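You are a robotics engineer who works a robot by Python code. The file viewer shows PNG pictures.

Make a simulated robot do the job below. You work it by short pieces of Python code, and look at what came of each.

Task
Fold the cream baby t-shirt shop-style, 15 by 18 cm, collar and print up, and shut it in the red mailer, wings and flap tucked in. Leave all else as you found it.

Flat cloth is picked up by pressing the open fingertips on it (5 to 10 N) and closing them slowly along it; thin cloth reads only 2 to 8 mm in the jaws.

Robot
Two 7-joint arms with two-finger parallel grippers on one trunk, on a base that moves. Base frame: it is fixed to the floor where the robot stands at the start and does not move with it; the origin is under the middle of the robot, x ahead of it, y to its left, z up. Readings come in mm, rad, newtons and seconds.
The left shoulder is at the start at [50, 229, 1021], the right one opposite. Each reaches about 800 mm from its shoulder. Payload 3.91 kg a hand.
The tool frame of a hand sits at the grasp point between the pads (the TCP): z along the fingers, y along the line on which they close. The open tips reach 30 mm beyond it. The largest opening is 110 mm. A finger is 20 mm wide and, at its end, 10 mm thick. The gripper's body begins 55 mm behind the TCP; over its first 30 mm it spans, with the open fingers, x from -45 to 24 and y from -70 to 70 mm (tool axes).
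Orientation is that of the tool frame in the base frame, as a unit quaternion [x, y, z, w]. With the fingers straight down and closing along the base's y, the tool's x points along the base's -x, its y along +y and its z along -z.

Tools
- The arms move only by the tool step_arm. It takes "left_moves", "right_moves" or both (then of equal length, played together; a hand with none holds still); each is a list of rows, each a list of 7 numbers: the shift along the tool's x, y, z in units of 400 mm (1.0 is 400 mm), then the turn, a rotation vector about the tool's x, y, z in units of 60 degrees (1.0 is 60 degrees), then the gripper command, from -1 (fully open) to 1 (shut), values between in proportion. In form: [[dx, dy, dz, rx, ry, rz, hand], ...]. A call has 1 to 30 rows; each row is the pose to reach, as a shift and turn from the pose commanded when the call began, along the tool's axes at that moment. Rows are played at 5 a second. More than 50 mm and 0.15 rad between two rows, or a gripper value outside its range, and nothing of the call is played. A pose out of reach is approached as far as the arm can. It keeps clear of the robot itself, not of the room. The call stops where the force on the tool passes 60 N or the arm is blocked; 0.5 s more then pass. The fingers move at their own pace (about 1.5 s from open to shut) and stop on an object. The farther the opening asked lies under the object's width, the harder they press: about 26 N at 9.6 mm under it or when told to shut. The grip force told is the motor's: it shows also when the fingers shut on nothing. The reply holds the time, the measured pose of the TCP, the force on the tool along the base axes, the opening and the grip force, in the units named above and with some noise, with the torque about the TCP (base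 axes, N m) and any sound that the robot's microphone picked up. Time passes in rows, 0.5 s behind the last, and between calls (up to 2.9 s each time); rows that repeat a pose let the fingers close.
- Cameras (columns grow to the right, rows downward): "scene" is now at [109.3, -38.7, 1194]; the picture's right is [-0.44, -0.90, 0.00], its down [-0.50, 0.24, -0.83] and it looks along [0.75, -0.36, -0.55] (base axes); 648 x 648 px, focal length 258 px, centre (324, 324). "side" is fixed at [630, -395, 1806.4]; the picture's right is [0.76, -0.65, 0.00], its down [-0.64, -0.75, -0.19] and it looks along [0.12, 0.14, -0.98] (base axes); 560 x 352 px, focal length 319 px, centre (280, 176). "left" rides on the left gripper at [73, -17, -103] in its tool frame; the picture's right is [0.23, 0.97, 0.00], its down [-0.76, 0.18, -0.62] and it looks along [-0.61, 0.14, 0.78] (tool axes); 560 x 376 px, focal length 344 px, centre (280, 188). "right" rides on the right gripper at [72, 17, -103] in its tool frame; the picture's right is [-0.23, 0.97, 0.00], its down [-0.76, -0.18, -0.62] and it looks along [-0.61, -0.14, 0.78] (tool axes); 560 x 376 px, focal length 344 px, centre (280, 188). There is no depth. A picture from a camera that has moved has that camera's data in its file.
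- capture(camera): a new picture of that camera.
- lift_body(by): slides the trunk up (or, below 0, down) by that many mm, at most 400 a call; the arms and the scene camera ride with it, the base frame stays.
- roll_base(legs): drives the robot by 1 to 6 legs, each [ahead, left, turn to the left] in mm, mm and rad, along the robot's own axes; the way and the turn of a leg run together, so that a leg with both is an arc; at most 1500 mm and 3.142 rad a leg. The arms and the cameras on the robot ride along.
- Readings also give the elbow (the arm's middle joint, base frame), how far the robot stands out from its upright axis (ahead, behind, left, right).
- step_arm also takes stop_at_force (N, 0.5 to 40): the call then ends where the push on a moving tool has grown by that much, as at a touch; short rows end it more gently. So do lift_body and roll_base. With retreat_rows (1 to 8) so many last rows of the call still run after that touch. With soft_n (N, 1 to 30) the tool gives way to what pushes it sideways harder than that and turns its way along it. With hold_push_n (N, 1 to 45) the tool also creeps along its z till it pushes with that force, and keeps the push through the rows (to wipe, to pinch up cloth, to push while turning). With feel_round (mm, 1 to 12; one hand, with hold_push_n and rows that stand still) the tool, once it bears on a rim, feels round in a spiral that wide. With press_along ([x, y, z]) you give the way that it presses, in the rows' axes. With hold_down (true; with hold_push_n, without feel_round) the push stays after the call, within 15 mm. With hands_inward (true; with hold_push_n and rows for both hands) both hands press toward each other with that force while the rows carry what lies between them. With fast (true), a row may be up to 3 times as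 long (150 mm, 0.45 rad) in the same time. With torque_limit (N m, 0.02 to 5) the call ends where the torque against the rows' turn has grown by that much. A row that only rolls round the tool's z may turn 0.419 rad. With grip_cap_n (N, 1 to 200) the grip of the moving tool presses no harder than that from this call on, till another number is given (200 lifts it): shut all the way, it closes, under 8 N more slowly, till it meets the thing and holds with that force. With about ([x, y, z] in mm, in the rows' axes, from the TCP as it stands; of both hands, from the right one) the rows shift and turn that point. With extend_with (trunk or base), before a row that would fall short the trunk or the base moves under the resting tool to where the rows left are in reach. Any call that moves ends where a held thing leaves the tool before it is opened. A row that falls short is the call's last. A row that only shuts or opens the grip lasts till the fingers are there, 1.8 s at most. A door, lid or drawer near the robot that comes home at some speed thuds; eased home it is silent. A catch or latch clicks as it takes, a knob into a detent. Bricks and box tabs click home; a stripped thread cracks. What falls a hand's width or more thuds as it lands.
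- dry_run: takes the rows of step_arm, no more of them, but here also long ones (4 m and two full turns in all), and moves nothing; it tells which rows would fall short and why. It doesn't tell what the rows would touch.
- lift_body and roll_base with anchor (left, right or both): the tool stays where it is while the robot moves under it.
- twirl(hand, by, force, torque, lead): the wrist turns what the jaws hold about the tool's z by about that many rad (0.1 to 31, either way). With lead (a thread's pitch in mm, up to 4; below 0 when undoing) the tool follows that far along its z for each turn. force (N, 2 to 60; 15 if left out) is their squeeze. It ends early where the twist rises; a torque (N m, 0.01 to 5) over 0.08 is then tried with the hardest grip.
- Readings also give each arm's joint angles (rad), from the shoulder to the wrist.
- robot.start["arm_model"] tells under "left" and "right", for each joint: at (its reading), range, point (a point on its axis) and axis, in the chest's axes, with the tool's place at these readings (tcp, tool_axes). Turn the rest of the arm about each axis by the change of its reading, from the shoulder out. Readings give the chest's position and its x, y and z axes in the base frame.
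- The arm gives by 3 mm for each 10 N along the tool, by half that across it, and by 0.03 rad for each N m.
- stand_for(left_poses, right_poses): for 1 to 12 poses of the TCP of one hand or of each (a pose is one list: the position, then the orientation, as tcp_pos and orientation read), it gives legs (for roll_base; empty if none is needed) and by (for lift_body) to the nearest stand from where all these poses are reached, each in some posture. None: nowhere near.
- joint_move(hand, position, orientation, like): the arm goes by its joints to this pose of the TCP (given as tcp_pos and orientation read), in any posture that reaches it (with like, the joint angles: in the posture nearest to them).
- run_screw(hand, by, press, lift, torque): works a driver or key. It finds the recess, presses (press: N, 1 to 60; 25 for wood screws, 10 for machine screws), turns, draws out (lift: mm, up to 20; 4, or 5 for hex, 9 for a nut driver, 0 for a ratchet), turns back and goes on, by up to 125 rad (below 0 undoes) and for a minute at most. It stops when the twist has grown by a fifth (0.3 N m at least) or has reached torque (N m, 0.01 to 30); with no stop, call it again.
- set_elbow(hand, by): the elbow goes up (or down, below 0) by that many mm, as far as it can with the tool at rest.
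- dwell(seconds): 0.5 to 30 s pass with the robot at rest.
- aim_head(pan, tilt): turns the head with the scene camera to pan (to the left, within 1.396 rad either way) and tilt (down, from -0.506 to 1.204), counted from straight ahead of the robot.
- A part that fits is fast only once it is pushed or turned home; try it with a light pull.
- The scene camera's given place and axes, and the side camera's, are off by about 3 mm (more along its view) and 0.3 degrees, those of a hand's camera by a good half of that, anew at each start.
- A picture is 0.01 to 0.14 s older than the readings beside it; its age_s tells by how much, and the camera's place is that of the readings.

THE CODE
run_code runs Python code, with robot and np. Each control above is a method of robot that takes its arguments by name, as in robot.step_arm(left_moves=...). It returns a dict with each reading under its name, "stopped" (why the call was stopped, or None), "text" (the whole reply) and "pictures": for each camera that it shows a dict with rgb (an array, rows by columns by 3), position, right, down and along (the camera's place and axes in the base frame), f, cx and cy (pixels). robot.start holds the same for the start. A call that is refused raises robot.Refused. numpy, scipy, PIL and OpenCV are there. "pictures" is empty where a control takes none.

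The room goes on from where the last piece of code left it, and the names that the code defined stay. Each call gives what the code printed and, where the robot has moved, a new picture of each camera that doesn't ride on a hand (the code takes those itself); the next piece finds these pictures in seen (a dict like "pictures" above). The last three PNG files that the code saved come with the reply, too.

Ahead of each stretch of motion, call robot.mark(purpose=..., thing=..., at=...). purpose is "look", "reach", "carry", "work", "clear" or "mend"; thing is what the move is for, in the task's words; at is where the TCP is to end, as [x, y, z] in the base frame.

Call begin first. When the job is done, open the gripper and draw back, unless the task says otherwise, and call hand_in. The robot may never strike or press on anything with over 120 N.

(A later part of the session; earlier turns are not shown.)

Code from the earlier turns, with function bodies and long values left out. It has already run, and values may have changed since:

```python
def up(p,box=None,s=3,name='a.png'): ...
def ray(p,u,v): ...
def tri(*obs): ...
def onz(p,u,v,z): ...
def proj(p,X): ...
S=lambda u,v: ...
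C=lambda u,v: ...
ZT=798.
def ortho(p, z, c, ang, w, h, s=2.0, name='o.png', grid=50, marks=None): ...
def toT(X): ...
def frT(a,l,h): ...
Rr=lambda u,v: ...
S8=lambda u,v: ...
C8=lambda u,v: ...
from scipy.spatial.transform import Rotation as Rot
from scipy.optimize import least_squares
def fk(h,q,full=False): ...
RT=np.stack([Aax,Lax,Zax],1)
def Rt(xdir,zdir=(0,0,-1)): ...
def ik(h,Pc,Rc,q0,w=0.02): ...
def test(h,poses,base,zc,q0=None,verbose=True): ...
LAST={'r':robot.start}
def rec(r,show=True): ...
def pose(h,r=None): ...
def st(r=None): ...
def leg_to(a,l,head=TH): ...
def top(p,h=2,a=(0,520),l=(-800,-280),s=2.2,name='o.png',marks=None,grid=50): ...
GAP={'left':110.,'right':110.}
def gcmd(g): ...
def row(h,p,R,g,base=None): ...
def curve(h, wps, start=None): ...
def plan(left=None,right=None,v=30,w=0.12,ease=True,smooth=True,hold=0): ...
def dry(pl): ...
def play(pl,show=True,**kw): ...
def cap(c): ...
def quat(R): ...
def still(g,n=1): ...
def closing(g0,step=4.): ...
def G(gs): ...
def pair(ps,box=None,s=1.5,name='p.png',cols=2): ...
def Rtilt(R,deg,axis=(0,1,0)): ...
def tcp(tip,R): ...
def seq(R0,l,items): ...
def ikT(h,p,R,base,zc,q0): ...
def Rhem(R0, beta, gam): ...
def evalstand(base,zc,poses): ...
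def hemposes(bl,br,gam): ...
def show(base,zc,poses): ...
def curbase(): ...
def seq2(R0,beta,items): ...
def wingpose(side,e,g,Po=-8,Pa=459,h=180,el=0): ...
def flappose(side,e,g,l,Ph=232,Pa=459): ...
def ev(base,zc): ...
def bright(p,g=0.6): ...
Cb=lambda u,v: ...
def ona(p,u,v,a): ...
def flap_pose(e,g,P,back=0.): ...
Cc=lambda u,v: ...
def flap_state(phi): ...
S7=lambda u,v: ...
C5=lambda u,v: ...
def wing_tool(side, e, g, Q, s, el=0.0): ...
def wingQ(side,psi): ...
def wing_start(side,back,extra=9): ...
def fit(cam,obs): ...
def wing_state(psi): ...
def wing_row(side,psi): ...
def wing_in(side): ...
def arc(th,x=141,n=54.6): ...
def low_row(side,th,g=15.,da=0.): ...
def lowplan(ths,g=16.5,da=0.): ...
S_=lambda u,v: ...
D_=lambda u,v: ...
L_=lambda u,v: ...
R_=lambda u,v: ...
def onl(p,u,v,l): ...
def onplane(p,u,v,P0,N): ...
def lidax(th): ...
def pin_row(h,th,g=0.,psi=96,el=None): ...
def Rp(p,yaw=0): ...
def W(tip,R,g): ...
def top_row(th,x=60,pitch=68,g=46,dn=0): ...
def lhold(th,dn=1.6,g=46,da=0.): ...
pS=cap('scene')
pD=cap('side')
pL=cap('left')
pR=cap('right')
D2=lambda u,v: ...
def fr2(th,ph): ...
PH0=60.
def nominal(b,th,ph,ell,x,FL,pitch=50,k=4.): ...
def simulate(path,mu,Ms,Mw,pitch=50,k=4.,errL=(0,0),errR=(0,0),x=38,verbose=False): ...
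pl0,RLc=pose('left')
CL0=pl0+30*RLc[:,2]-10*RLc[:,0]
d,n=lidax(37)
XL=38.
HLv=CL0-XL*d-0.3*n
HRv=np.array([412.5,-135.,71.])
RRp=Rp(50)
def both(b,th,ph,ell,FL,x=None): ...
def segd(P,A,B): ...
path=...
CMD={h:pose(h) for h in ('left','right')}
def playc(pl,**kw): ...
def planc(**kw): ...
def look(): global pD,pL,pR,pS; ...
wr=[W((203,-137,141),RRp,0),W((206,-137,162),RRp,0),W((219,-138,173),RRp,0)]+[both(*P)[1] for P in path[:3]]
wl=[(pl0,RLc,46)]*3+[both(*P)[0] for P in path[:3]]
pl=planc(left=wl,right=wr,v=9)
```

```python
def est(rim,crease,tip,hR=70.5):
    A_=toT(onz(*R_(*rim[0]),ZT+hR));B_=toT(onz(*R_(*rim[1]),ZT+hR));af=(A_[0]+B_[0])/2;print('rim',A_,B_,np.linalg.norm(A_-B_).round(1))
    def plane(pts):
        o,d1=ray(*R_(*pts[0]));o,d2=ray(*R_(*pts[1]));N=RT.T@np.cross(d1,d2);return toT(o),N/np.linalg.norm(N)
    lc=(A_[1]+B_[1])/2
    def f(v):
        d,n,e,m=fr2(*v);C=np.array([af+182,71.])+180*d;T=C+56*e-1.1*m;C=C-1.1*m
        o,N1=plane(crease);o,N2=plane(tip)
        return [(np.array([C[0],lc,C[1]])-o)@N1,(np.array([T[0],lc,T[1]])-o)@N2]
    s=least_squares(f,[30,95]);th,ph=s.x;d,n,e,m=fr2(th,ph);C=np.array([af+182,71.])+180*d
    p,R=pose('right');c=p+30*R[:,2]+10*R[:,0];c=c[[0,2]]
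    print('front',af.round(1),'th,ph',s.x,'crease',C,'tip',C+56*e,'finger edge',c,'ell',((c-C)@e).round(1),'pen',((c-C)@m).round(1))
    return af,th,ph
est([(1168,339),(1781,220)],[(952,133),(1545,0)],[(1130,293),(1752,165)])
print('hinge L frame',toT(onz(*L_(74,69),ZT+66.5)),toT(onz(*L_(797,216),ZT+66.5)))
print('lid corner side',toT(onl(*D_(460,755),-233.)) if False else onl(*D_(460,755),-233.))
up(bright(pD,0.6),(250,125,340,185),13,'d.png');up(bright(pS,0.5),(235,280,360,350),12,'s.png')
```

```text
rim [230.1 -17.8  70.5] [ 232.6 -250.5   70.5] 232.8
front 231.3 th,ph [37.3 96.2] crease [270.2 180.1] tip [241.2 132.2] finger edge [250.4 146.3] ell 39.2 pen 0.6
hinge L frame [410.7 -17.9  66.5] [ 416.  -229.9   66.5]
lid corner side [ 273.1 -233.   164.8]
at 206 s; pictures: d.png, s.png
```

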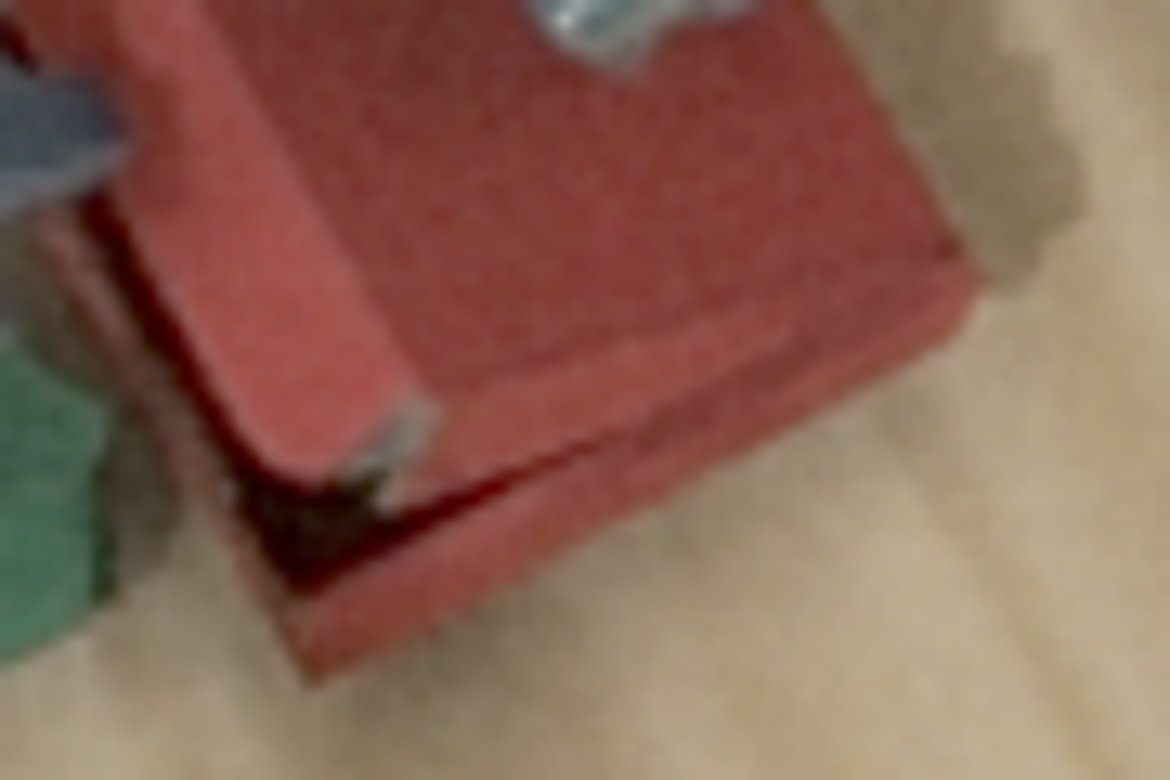

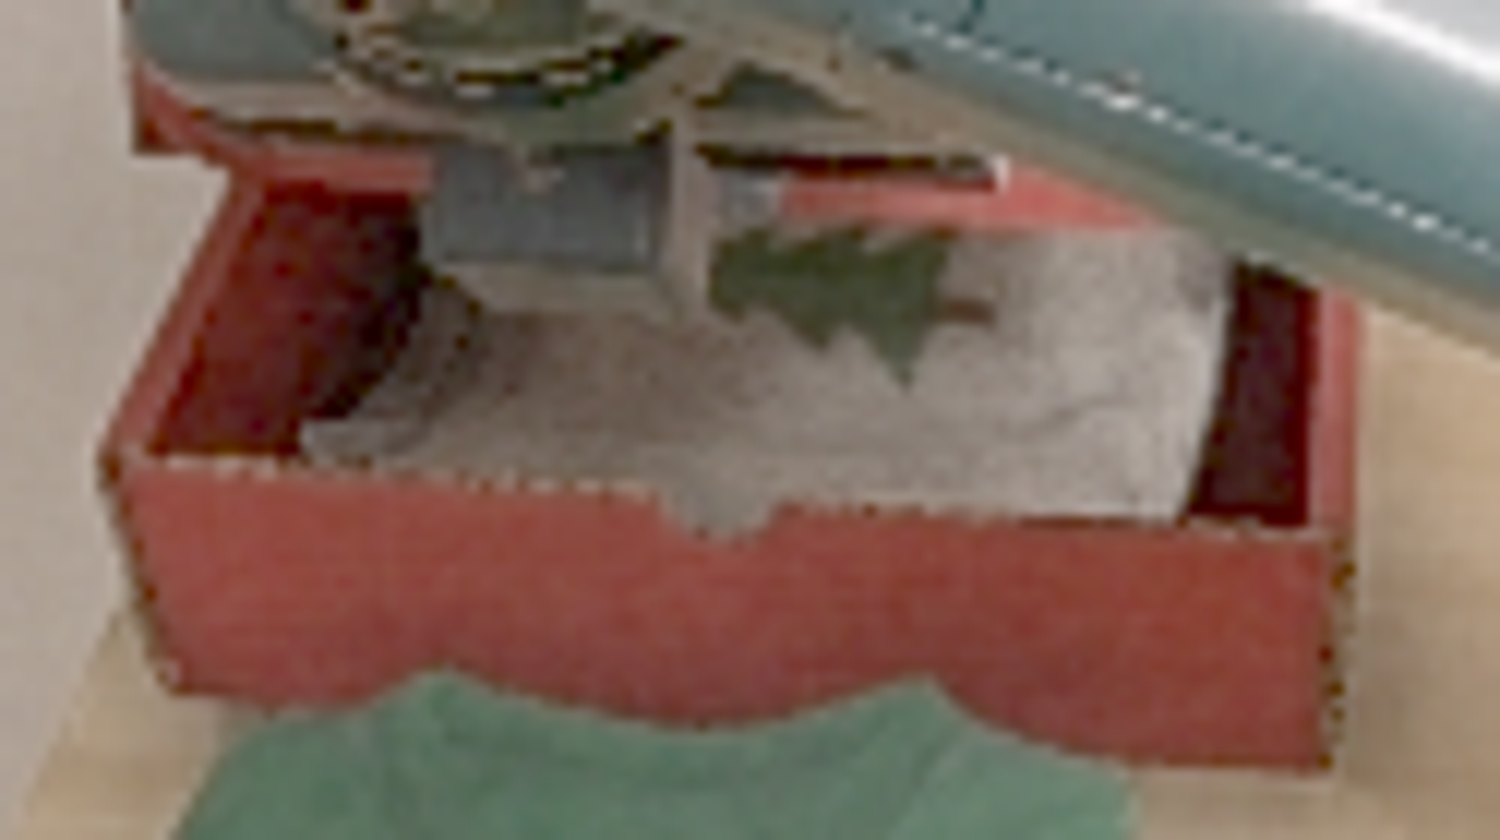

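```python
def simulate(path,mu,Ms,Mw,KFs,pitch=50,k=4.,errL=(0,0),errR=(0,0)):
    path=np.array(path,float);S=np.linspace(0,len(path)-1,40*(len(path)-1)+1)
    q=path[0,:3].copy();an=dict(L=None,R=None,b=q[0],w=q[1]);xr=np.array([np.sin(np.radians(pitch)),np.cos(np.radians(pitch))]);out=[]
    for s in S:
        P=[np.interp(s,np.arange(len(path)),path[:,j]) for j in range(6)]
        cL,cR=nominal(P[0],P[1],P[2],P[3],P[5],P[4],pitch,k);cL=cL+np.array(errL)*min(1,s);cR=cR+np.array(errR)*min(1,s)
        def F(q,commit=False):
            b,th,ph=q;d,n,e,m=fr2(th,ph);H=np.array([b,0.]);C=H+180*d
            NL=k*max(0,(cL-H)@n);sL=(cL-H)@d;aL=sL if an['L'] is None else an['L'];TL=np.clip(k*(sL-aL),-mu*NL,mu*NL)
            NR=k*max(0,(cR-C)@m);sR=(cR-C)@e;lev=sR
            aR=sR if an['R'] is None else an['R'];TR=np.clip(k*(sR-aR),-mu*NR,mu*NR)
            fL=NL*n+TL*d;fR=NR*m+TR*e;r=C+lev*e-H
            Nt=max(0,1.3-fL[1]-fR[1]);Tt=np.clip(20*(b-an['b']),-0.22*Nt,0.22*Nt);Tw=np.clip(300*(th-an['w']),-Mw,Mw)
            Mc=NL*sL+(r[0]*fR[1]-r[1]*fR[0])
            if commit: an.update(L=sL-TL/k,R=sR-TR/k,b=b-Tt/20,w=th-Tw/300);return NL,NR,sL,sR
            return np.array([fL[0]+fR[0]-Tt,(Ms+3*(37-th)-Mc-Tw)/57.3,(NR*lev-KFs*(ph-PH0))/57.3])
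        for it in range(400):
            f=F(q)
            if np.abs(f*[1,1,4]).max()<0.02: break
            q=q+f*np.array([0.025,0.012,0.2])
        o=F(q,True)
        if abs(s-round(s))<1e-6: out.append(np.r_[q,o])
    return np.array(out)
KF=4.5
path=[(0,36.5,96,39,1.5,34),(5,36.3,97,37,3,50),(9,32,102,35,9,53),(13,27,108,34,12,53),(15,23,113,34,13,53),(15,18,113,34,13,53),(15,13,112,34,13,53)]
for mu,Ms,Mw,kf in [(0.15,300,250,3.7),(0.15,200,130,3.7),(0.25,200,130,5.5),(0.15,300,250,5.5),(0.2,400,400,3.7),(0.5,300,250,4.5)]:
    o=simulate(path,mu,Ms,Mw,kf);print('mu',mu,Ms,Mw,kf);print(o[1:])
```

```text
mu 0.15 300 250 3.7
[[  3.9  37.1  99.    3.3   3.7  49.1  39.1]
 [  3.8  35.7 108.8  10.4   4.1  48.5  44.5]
 [  3.8  32.8 117.4  13.5   4.3  44.7  49.8]
 [  3.8  29.8 122.4  15.6   4.3  42.5  53.1]
 [  3.8  24.3 122.6  17.9   4.4  42.1  53. ]
 [  3.9  18.9 122.   20.4   4.3  41.9  52.8]]
mu 0.15 200 130 3.7
[[  4.4  36.8  98.3   3.3   3.7  49.5  38.3]
 [  4.4  34.  108.5   6.2   4.5  49.1  39.7]
 [  4.4  31.1 117.8   9.3   4.8  45.3  45. ]
 [  4.4  28.  123.2  11.4   4.8  43.2  48.4]
 [  4.4  22.6 123.5  13.6   4.9  42.8  48.2]
 [  4.5  17.2 122.8  16.    4.8  42.6  48.1]]
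mu 0.25 200 130 5.5
[[  5.   36.8  96.9   4.8   5.3  50.   38.6]
 [  5.2  33.7 106.7   6.9   6.6  49.8  39.1]
 [  9.1  28.8 112.4  11.2   7.4  49.4  39. ]
 [ 11.3  24.7 116.6  13.2   8.   49.5  39. ]
 [ 11.6  19.6 116.3  14.3   7.9  49.7  38.9]
 [ 11.9  14.5 115.1  15.3   7.8  49.9  38.8]]
mu 0.15 300 250 5.5
[[  4.9  36.9  97.1   4.8   5.3  49.9  38.8]
 [  4.9  34.6 107.    9.4   6.2  49.5  41.8]
 [  4.9  32.  116.   13.4   6.5  45.7  47.7]
 [  4.9  29.2 121.1  16.    6.5  43.5  51.5]
 [  4.9  23.8 121.3  18.1   6.6  43.2  51.4]
 [  5.   18.4 120.6  20.3   6.5  42.9  51.2]]
mu 0.2 400 400 3.7
[[  3.3  37.6 100.    3.3   3.7  48.6  40.3]
 [  3.2  36.  109.5  10.    4.   48.   45.3]
 [  3.   34.8 117.2  18.    3.8  43.9  55.3]
 [  3.   31.8 121.8  20.1   3.9  41.7  58.6]
 [  3.1  26.4 122.   22.6   3.9  41.3  58.4]
 [  3.2  20.9 121.4  25.2   3.9  41.   58.3]]
mu 0.5 300 250 4.5
[[  3.4  37.5  99.5   3.4   4.4  48.7  40. ]
 [  3.5  34.4 109.3   5.5   5.4  48.3  40.8]
 [  7.2  29.5 115.    9.8   6.1  47.8  40.7]
 [  9.5  25.3 119.1  12.    6.5  47.8  40.7]
 [  9.8  20.1 118.8  13.6   6.5  48.   40.6]
 [ 10.1  14.9 117.7  15.    6.4  48.1  40.5]]
at 206 s; pictures: none, as the robot has not moved
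```

```python
path=[(0,36.5,96,39,1.5,34),(3,36.8,96,37,1.5,58),(3,32,101,34,9,60),(3,27,107,33,12,60),(3,22.5,112,33,13,60),(3,17,112,33,13,60),(3,12.5,111,33,13,60)]
for mu,Ms,Mw,kf in [(0.15,300,250,3.7),(0.15,200,130,3.7),(0.25,200,130,5.5),(0.15,300,250,5.5),(0.2,400,400,3.7),(0.5,300,250,4.5)]:
    o=simulate(path,mu,Ms,Mw,kf);print('mu',mu,Ms,Mw,kf);print(o[[1,2,4,6]])
HLv=np.array([414.7,-129.,67.3]);HRv=np.array([413.3,-138.,71.]);RL2=Rp(76)
def both(b,th,ph,ell,FL,x):
    cL,cR=nominal(b,th,ph,ell,x,FL);m=fr2(th,ph)[3]
    cL=HLv+[cL[0],0,cL[1]];cR=HRv+[cR[0],0,cR[1]]+0.5*np.array([-m[0],0,-m[1]])
    return W(cL+10*RL2[:,0],RL2,46),W(cR-10*RRp[:,0],RRp,0)
print('now',CMD['left'][0]+30*RLc[:,2]-10*RLc[:,0],CMD['right'][0]+30*RRp[:,2])
for P in path:
    a_,b_=both(*P);wl=a_[0]-190*RL2[:,2];cam=b_[0]+RRp@np.array([72,17,-103])+[0,7,0];wrr=b_[0]-190*RRp[:,2]+[0,7,0]
    el=toT(LAST['r']['left_elbow'])+[15,-15,10]
    print((a_[0]+30*RL2[:,2]-10*RL2[:,0]).round(1),(b_[0]+30*RRp[:,2]).round(1),'cam-forearm',round(segd(cam,el,wl)),'wrist-forearm',round(segd(wrr,el,wl)),'cam-hand',round(segd(cam,wl,a_[0])))
pl=planc(left=[both(*P)[0] for P in path[1:5]],right=[both(*P)[1] for P in path[1:5]],v=6,w=0.05)
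r_=dry(pl)
```

```text
mu 0.15 300 250 3.7
[[  3.3  37.   96.    3.1   3.5  58.2  37.8]
 [  1.5  33.4 103.6  11.5   4.3  58.7  37.8]
 [  1.6  23.6 113.9  15.4   5.5  58.6  36.2]
 [  1.7  13.5 112.9  16.    5.4  58.6  36.2]]
mu 0.15 200 130 3.7
[[  3.9  36.6  95.1   3.    3.5  58.7  37. ]
 [  3.8  31.3 100.    7.7   4.6  60.7  32.1]
 [  3.9  21.8 111.6  11.2   6.2  60.8  30.9]
 [  3.9  11.8 110.4  11.    6.   61.   30.9]]
mu 0.25 200 130 5.5
[[  4.5  36.6  93.6   4.4   5.   59.2  37.2]
 [  4.5  31.4  98.2   9.6   6.4  61.3  32.7]
 [  4.5  22.2 109.1  13.9   8.4  61.4  32. ]
 [  4.6  12.3 107.9  13.4   8.2  61.6  32.1]]
mu 0.15 300 250 5.5
[[  4.4  36.7  93.8   4.4   5.   59.1  37.3]
 [  4.3  31.9  98.6  11.3   6.2  61.1  34.1]
 [  4.4  22.5 109.1  15.2   8.2  61.3  33. ]
 [  4.5  12.6 107.9  14.8   8.   61.4  33.1]]
mu 0.2 400 400 3.7
[[  2.6  37.5  97.2   3.1   3.5  57.6  38.9]
 [  0.3  34.4 105.2  13.    4.1  57.6  40.5]
 [  0.3  25.  114.6  19.1   5.   57.4  40.3]
 [  0.5  14.8 113.6  20.2   4.9  57.4  40.2]]
mu 0.5 300 250 4.5
[[  2.   37.9  97.9   3.4   4.3  57.2  39.9]
 [ -0.4  34.4 105.8  11.3   5.1  57.1  40.2]
 [ -0.3  24.9 115.2  17.5   6.2  56.8  39.9]
 [ -0.2  14.7 114.3  18.8   6.1  56.7  39.9]]
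now [ 387.8 -129.3   87.4] [ 243.7 -138.   138.7]
[ 387.1 -129.    87.2] [ 241.6 -138.   137.8] cam-forearm 80 wrist-forearm 123 cam-hand 135
[ 371.  -129.   101.7] [ 246.1 -138.   140.3] cam-forearm 73 wrist-forearm 117 cam-hand 117
[ 365.6 -129.    97.2] [ 244.6 -138.   127.9] cam-forearm 74 wrist-forearm 115 cam-hand 115
[ 362.9 -129.    91.9] [ 243.6 -138.   113.6] cam-forearm 77 wrist-forearm 113 cam-hand 116
[ 361.  -129.    87.3] [ 243.3 -138.   100.4] cam-forearm 81 wrist-forearm 113 cam-hand 116
[ 359.4 -129.    81.7] [ 240.6 -138.    84.4] cam-forearm 88 wrist-forearm 115 cam-hand 120
[ 358.4 -129.    77.1] [ 239.  -138.    71.1] cam-forearm 95 wrist-forearm 118 cam-hand 122
dry: 13 rows; every row is in reach
at 206 s; pictures: scene, side
```

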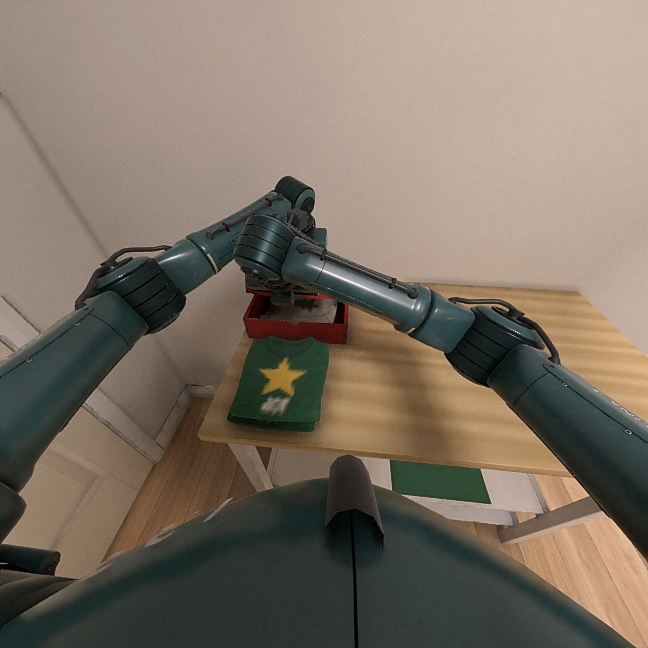

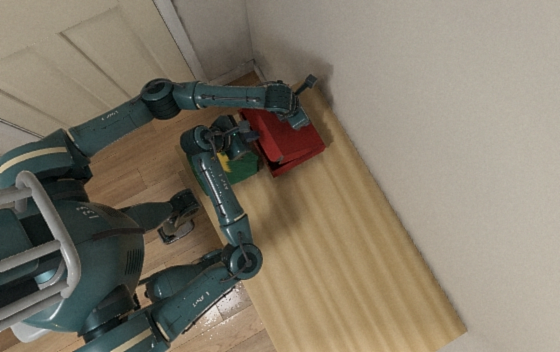

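```python
r=playc(pl);look()
```

```text
t 208.8 stopped None | chest [-291.8 -244.2  288.5] base [220.4, -128.3, -0.205]
  left [ 363.4 -129.   123. ] x [0.97, 0.0, 0.25] z [0.25, -0.0, -0.97] F [2.5 0.9 6.2] gap 46.0 grip 0.1 q [1.43, 0.19, -1.15, 0.86, 1.06, -1.57, -2.55]
  right [ 221.7 -137.9  124.9] x [0.77, 0.0, 0.64] z [0.64, 0.01, -0.77] F [-6.9 -0.7  0.7] gap 0.0 grip 4.4 q [1.24, -0.09, -1.27, 1.48, 0.5, -1.71, -1.83]
  >> left joints allow a turn about the tool's z of: [0.524, -3.665]
  >> right joints allow a turn about the tool's z of: [2.269, -0.349]
  >> stops so far: 1
at 209 s; pictures: scene, side, s.png, p.png, d.png
```

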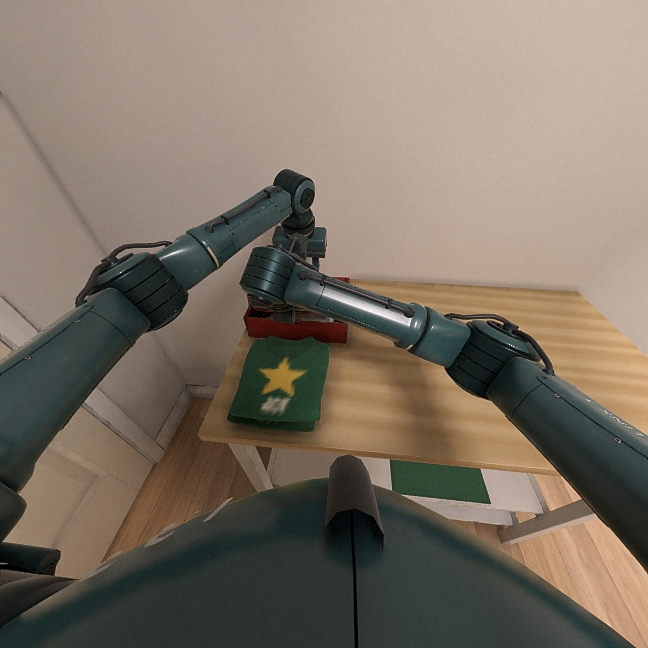

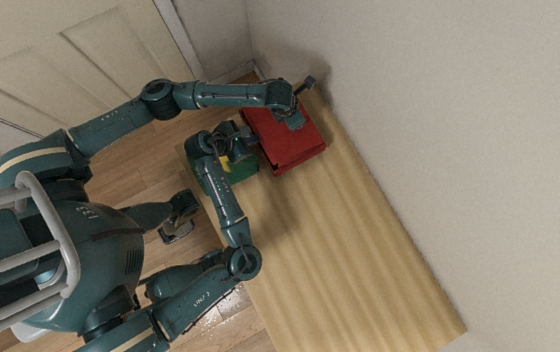

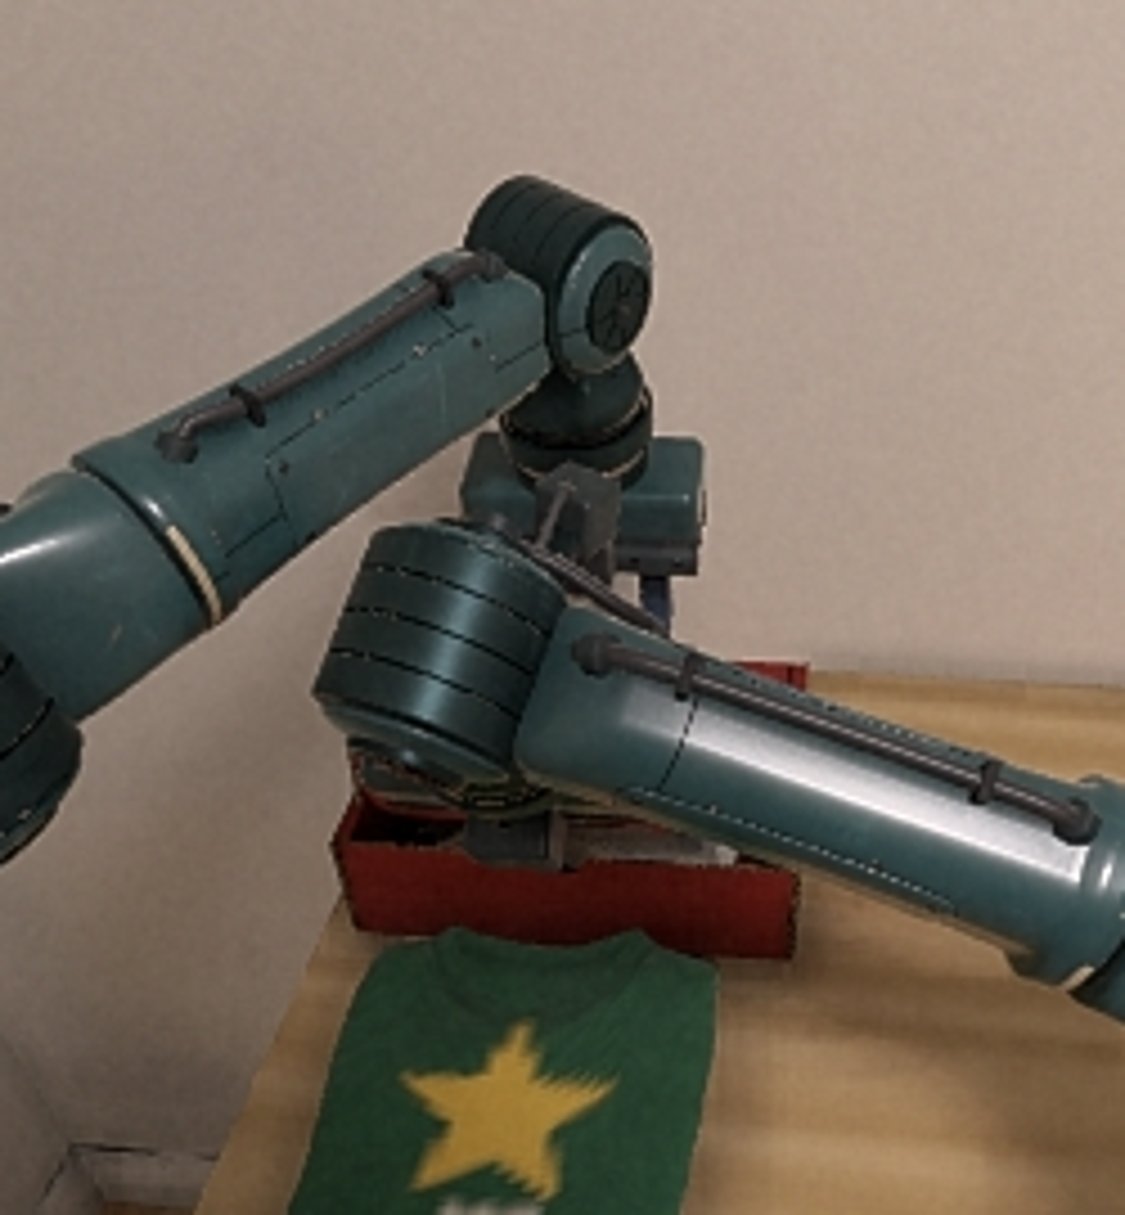

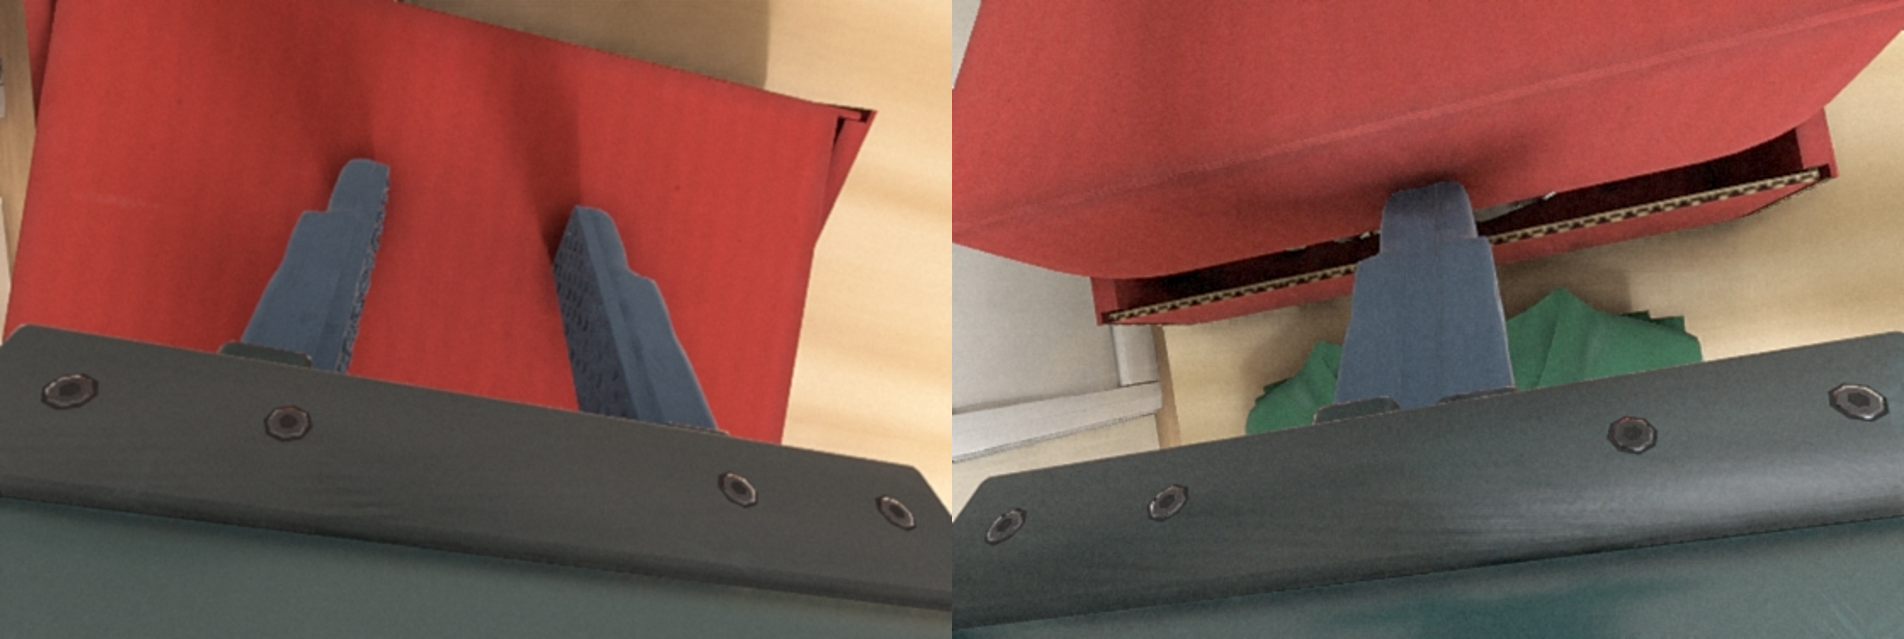

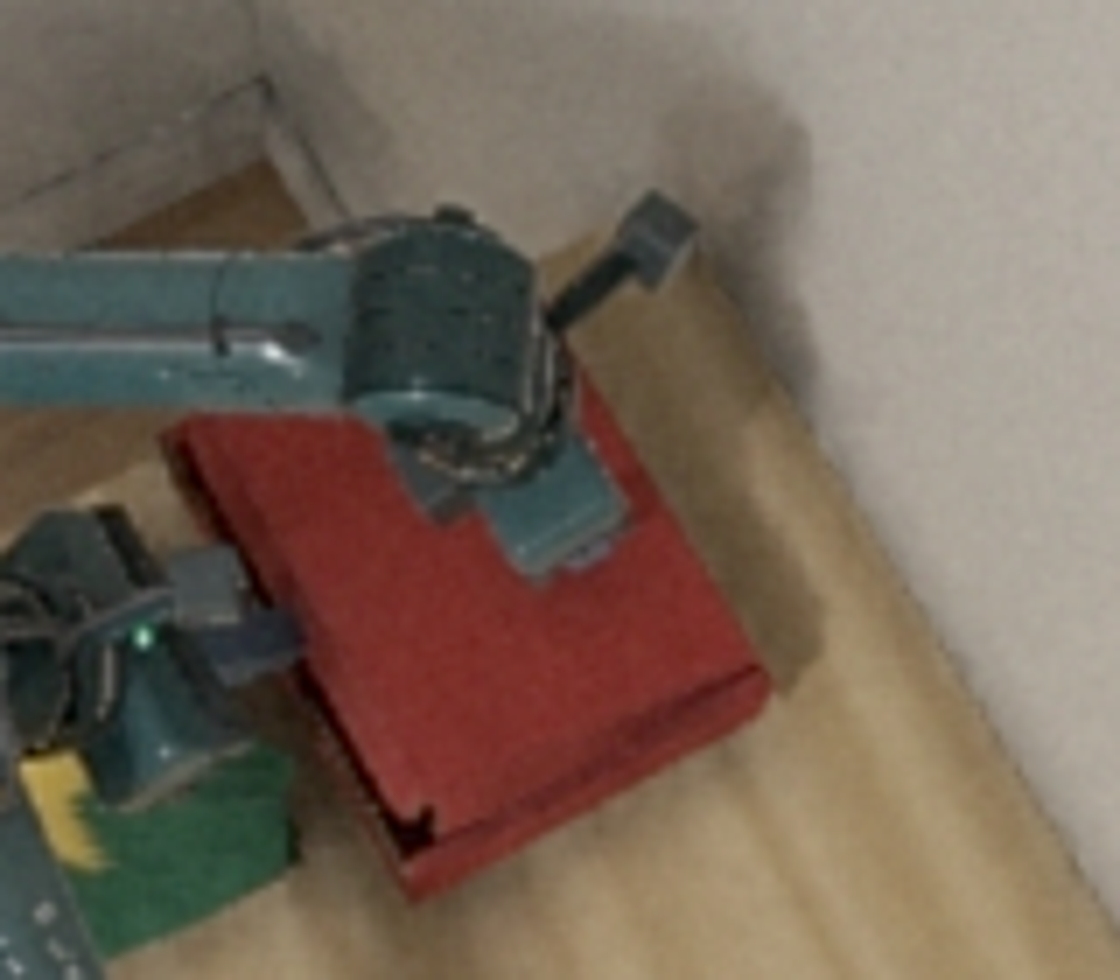

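```python
est([(1098,326),(1838,177)],[(952,215),(1900,3)],[(1150,277),(1740,153)])
print('hinge L',toT(onz(*L_(840,108),ZT+66.5)),toT(onz(*L_(410,2),ZT+66.5)))
p,R=pose('left');print(p+30*R[:,2]-10*R[:,0])
print('lid corner side',onl(*D_(412,812),-233.))
```

```text
rim [233.3 -16.3  70.5] [ 236.1 -249.9   70.5] 233.7
front 234.7 th,ph [ 24.2 105.8] crease [252.5 144.7] tip [244.3  89.3] finger edge [248.7 108.4] ell 36.5 pen 1.5
hinge L [ 419.1 -228.1   66.5] [ 417.6 -101.4   66.5]
[ 361.  -129.1   91.5]
lid corner side [ 250.9 -233.   111.8]
at 209 s; pictures: none, as the robot has not moved
```

```python
HLv=np.array([417.9,-129.,67.3]);HRv=np.array([416.7,-138.,71.])
cL0=CMD['left'][0]+30*RL2[:,2]-10*RL2[:,0];cR0=CMD['right'][0]+30*RRp[:,2]+10*RRp[:,0]
def rot(c,H,dth): return H+Rot.from_rotvec([0,np.radians(dth),0]).as_matrix()@(c-H)
ds=(-0.7,-2.2,-4,-5.8,-7.5,-8.6,-9)
pl={'left':[W(rot(cL0,HLv,t)+10*RL2[:,0],RL2,46) for t in ds],'right':[W(rot(cR0,HRv,t)+[0.08*-t,0,0]-10*RRp[:,0],RRp,0) for t in ds]}
print(rot(cL0,HLv,-9),rot(cR0,HRv,-9))
r=playc(pl);look()
```

```text
[ 358.6 -129.    78.1] [ 247.4 -138.    80.5]
t 210.5 stopped None | chest [-291.5 -244.3  288.5] base [220.4, -128.4, -0.205]
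  left [ 361.1 -129.1  113.4] x [0.97, 0.0, 0.25] z [0.25, -0.0, -0.97] F [ 4.4 -1.   5.9] gap 46.0 grip 0.0 q [1.41, 0.2, -1.15, 0.89, 1.06, -1.56, -2.53]
  right [ 219.6 -138.1   96.8] x [0.77, 0.0, 0.64] z [0.64, 0.01, -0.77] F [-6.2 -0.8  0.1] gap 0.0 grip 4.7 q [1.2, -0.08, -1.31, 1.48, 0.47, -1.67, -1.81]
  >> left joints allow a turn about the tool's z of: [0.524, -4.712]
  >> right joints allow a turn about the tool's z of: [2.443, -1.745]
  >> stops so far: 1
at 211 s; pictures: scene, side, s.png, p.png, d.png
```

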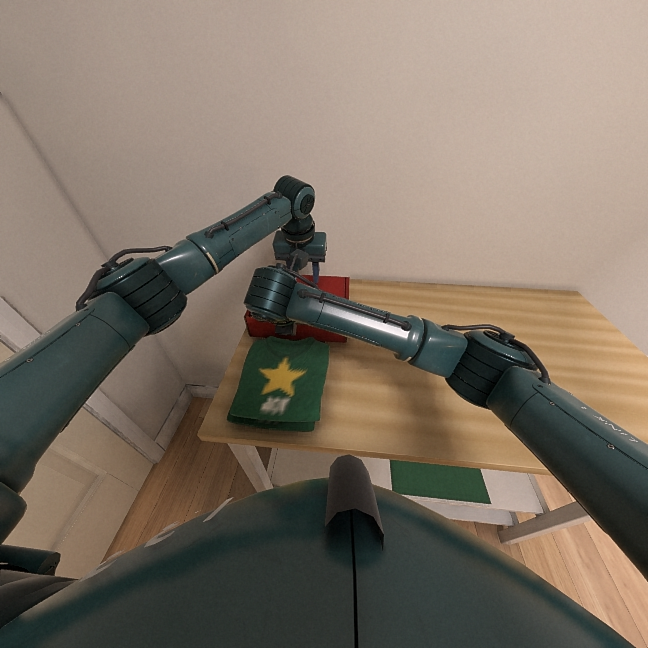

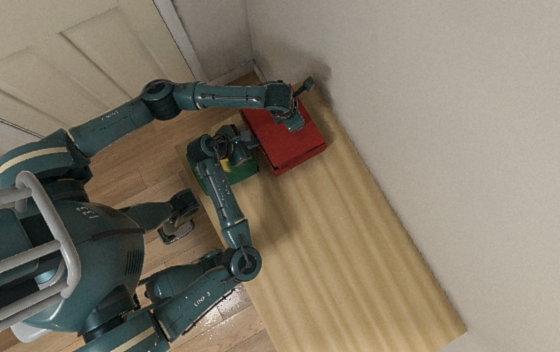

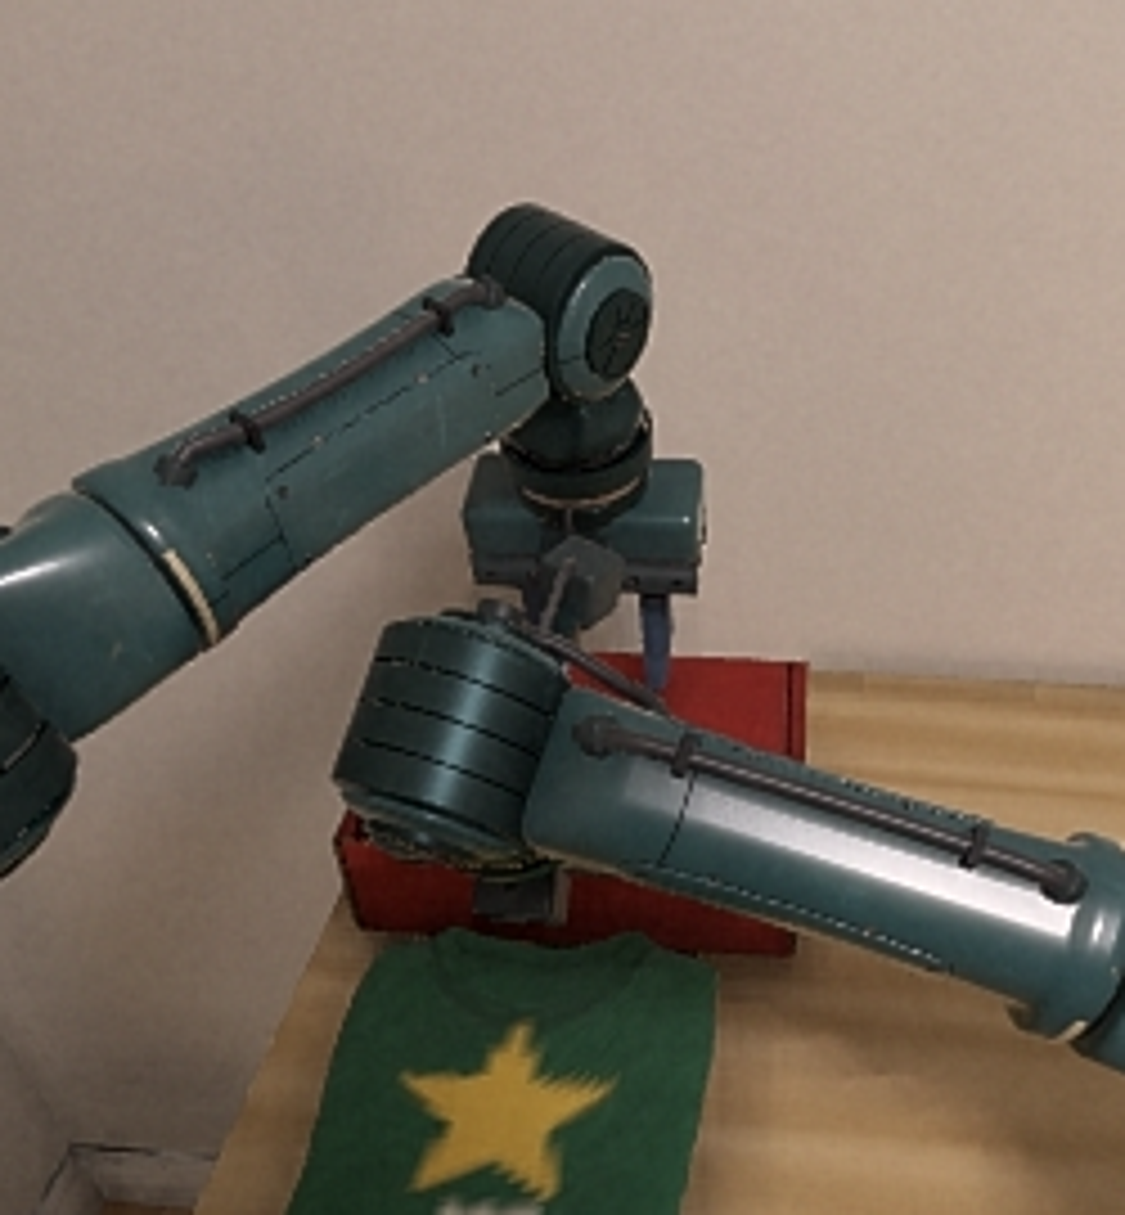

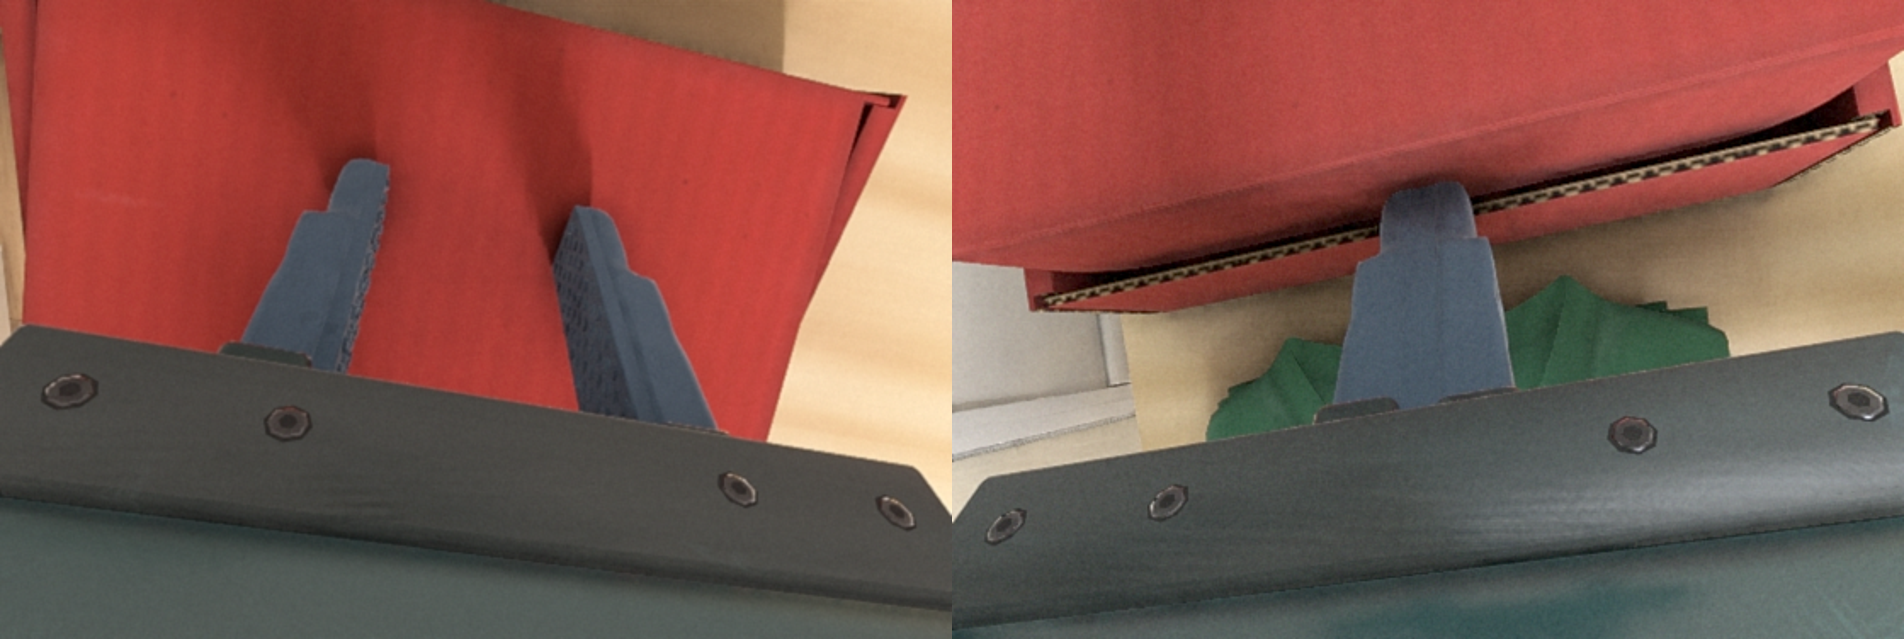

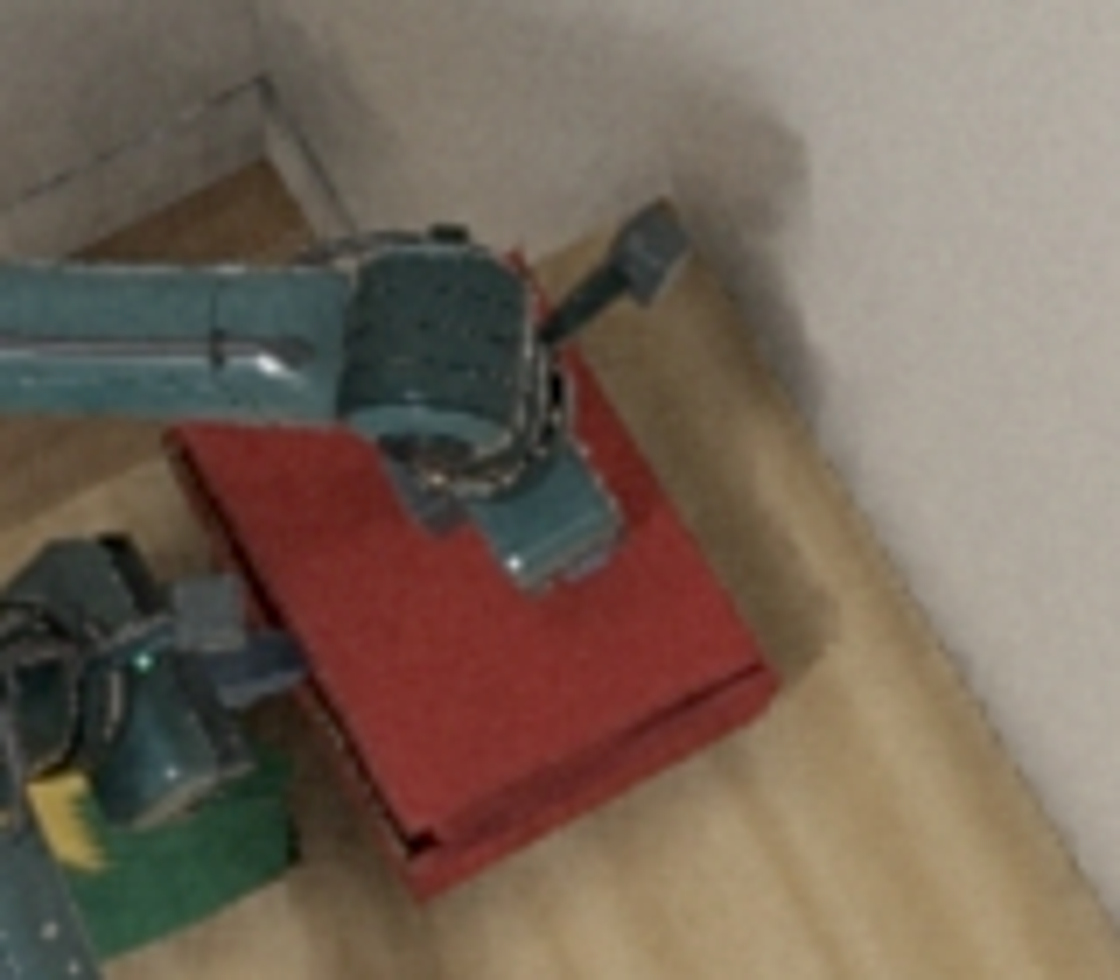

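```python
est([(1031,311),(1900,125)],[(952,240),(1900,27)],[(1150,267),(1770,128)])
print('hinge L',toT(onz(*L_(868,93),ZT+66.5)),toT(onz(*L_(495,2),ZT+66.5)))
p,R=pose('left');print(p+30*R[:,2]-10*R[:,0])
print('green collar tips',[toT(onz(*R_(*q),ZT+hh)).round(0) for q in [(1563,277),(1288,338)] for hh in (30,40,50)])
up(bright(pR,0.6),(0,0,560,220),3.3,'r.png')
```

```text
rim [235.3 -17.3  70.5] [ 239.1 -250.5   70.5] 233.2
front 237.2 th,ph [ 15.2 105.5] crease [245.5 118.2] tip [245.8  62.2] finger edge [246.5  80.2] ell 38.0 pen 0.8
hinge L [ 422.  -228.3   66.5] [ 420.1 -123.    66.5]
[ 358.8 -129.2   81.9]
green collar tips [array([ 221., -172.,   30.]), array([ 220., -171.,   40.]), array([ 219., -170.,   50.]), array([217., -77.,  30.]), array([216., -81.,  40.]), array([216., -85.,  50.])]
at 211 s; pictures: r.png
```

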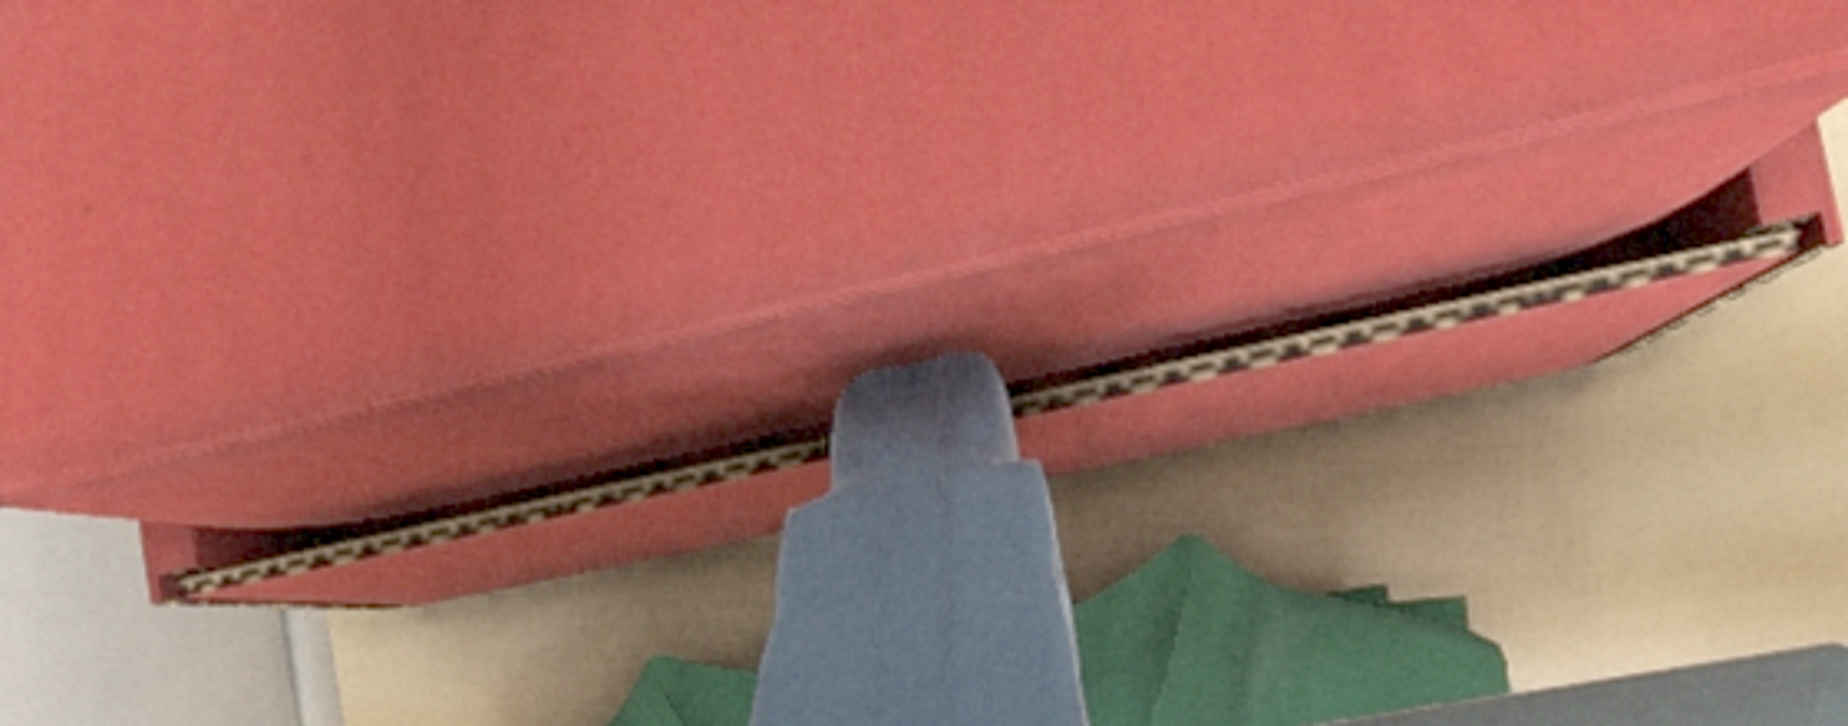

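```python
cL0=CMD['left'][0]+30*RL2[:,2]-10*RL2[:,0];cR0=CMD['right'][0]+30*RRp[:,2]+10*RRp[:,0]
hs=[77.6,76.5,74.5,72,69.5,67,64.5,62.5,60.5,58.5,57,55.5]
Ls=[W(np.array([np.interp(h_,[62,78],[356.8,cL0[0]]),cL0[1],h_])+10*RL2[:,0],RL2,46) for h_ in hs]
cr=[(244,-138,81,0),(238,-137.5,81.5,0),(233,-137,80,10),(231,-136,75,22),(231,-135,69,30),(232,-134,65,30),(233,-134,64,30)];cr+=[cr[-1]]*(len(hs)-len(cr))
Rs=[W(np.array(c[:3])-10*RRp[:,0],RRp,c[3]) for c in cr]
robot.mark(purpose='work',thing='mailer lid',at=frT(*Ls[7][0]).tolist())
r=playc({'left':Ls,'right':Rs},stop_at_force=14);look()
p,R=pose('left');print(p+30*R[:,2]-10*R[:,0]);print(r['text'][-500:])
```

```text
t 213.8 stopped stopped in row 12 (left hand): the force on the tool changed by as much as was asked; the commanded pose now lies on the row's line, as far along as the tool got | chest [-291.2 -244.2  288.4] base [220.4, -128.3, -0.205]
  left [ 359.  -129.7   97.9] x [0.97, -0.0, 0.25] z [0.25, 0.0, -0.97] F [ 0.7 -0.1  2.4] gap 46.0 grip 0.1 q [1.38, 0.21, -1.16, 0.92, 1.04, -1.54, -2.52]
  right [ 205.9 -134.6   80.9] x [0.76, 0.0, 0.65] z [0.65, 0.0, -0.76] F [-1.6 -0.8  0. ] gap 29.6 grip 0.2 q [1.17, -0.08, -1.35, 1.51, 0.44, -1.68, -1.76]
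  >> left joints allow a turn about the tool's z of: [0.524, -4.538]
  >> right joints allow a turn about the tool's z of: [2.443, -1.745]
  >> stops so far: 1
  >> stopped in row 12 (left hand): the force on the tool changed by as much as was asked; the commanded pose now lies on the row's line, as far along as the tool got
[ 356.8 -129.6   66.4]
the tool's z of: [2.443, -1.745]
trunk travel left (down, up): [-307.0, 196.0]
robot x, y, heading: [220.4, -128.3, -0.205]
stands out: [720.0, 300.0, 340.0, 300.0]
chest position: [219.9, -127.7, 1086.4]
chest axes: [[0.9786, -0.2059, 0.0002], [0.2059, 0.9786, 0.0001], [-0.0002, 0.0, 1.0]]
head pan, tilt: [0.098, 0.749]
stops so far: 1
stopped in row 12 (left hand): the force on the tool changed by as much as was asked; the commanded pose now lies on the row's line, as far along as the tool got
at 214 s; pictures: scene, side, s.png, p.png, d.png
```

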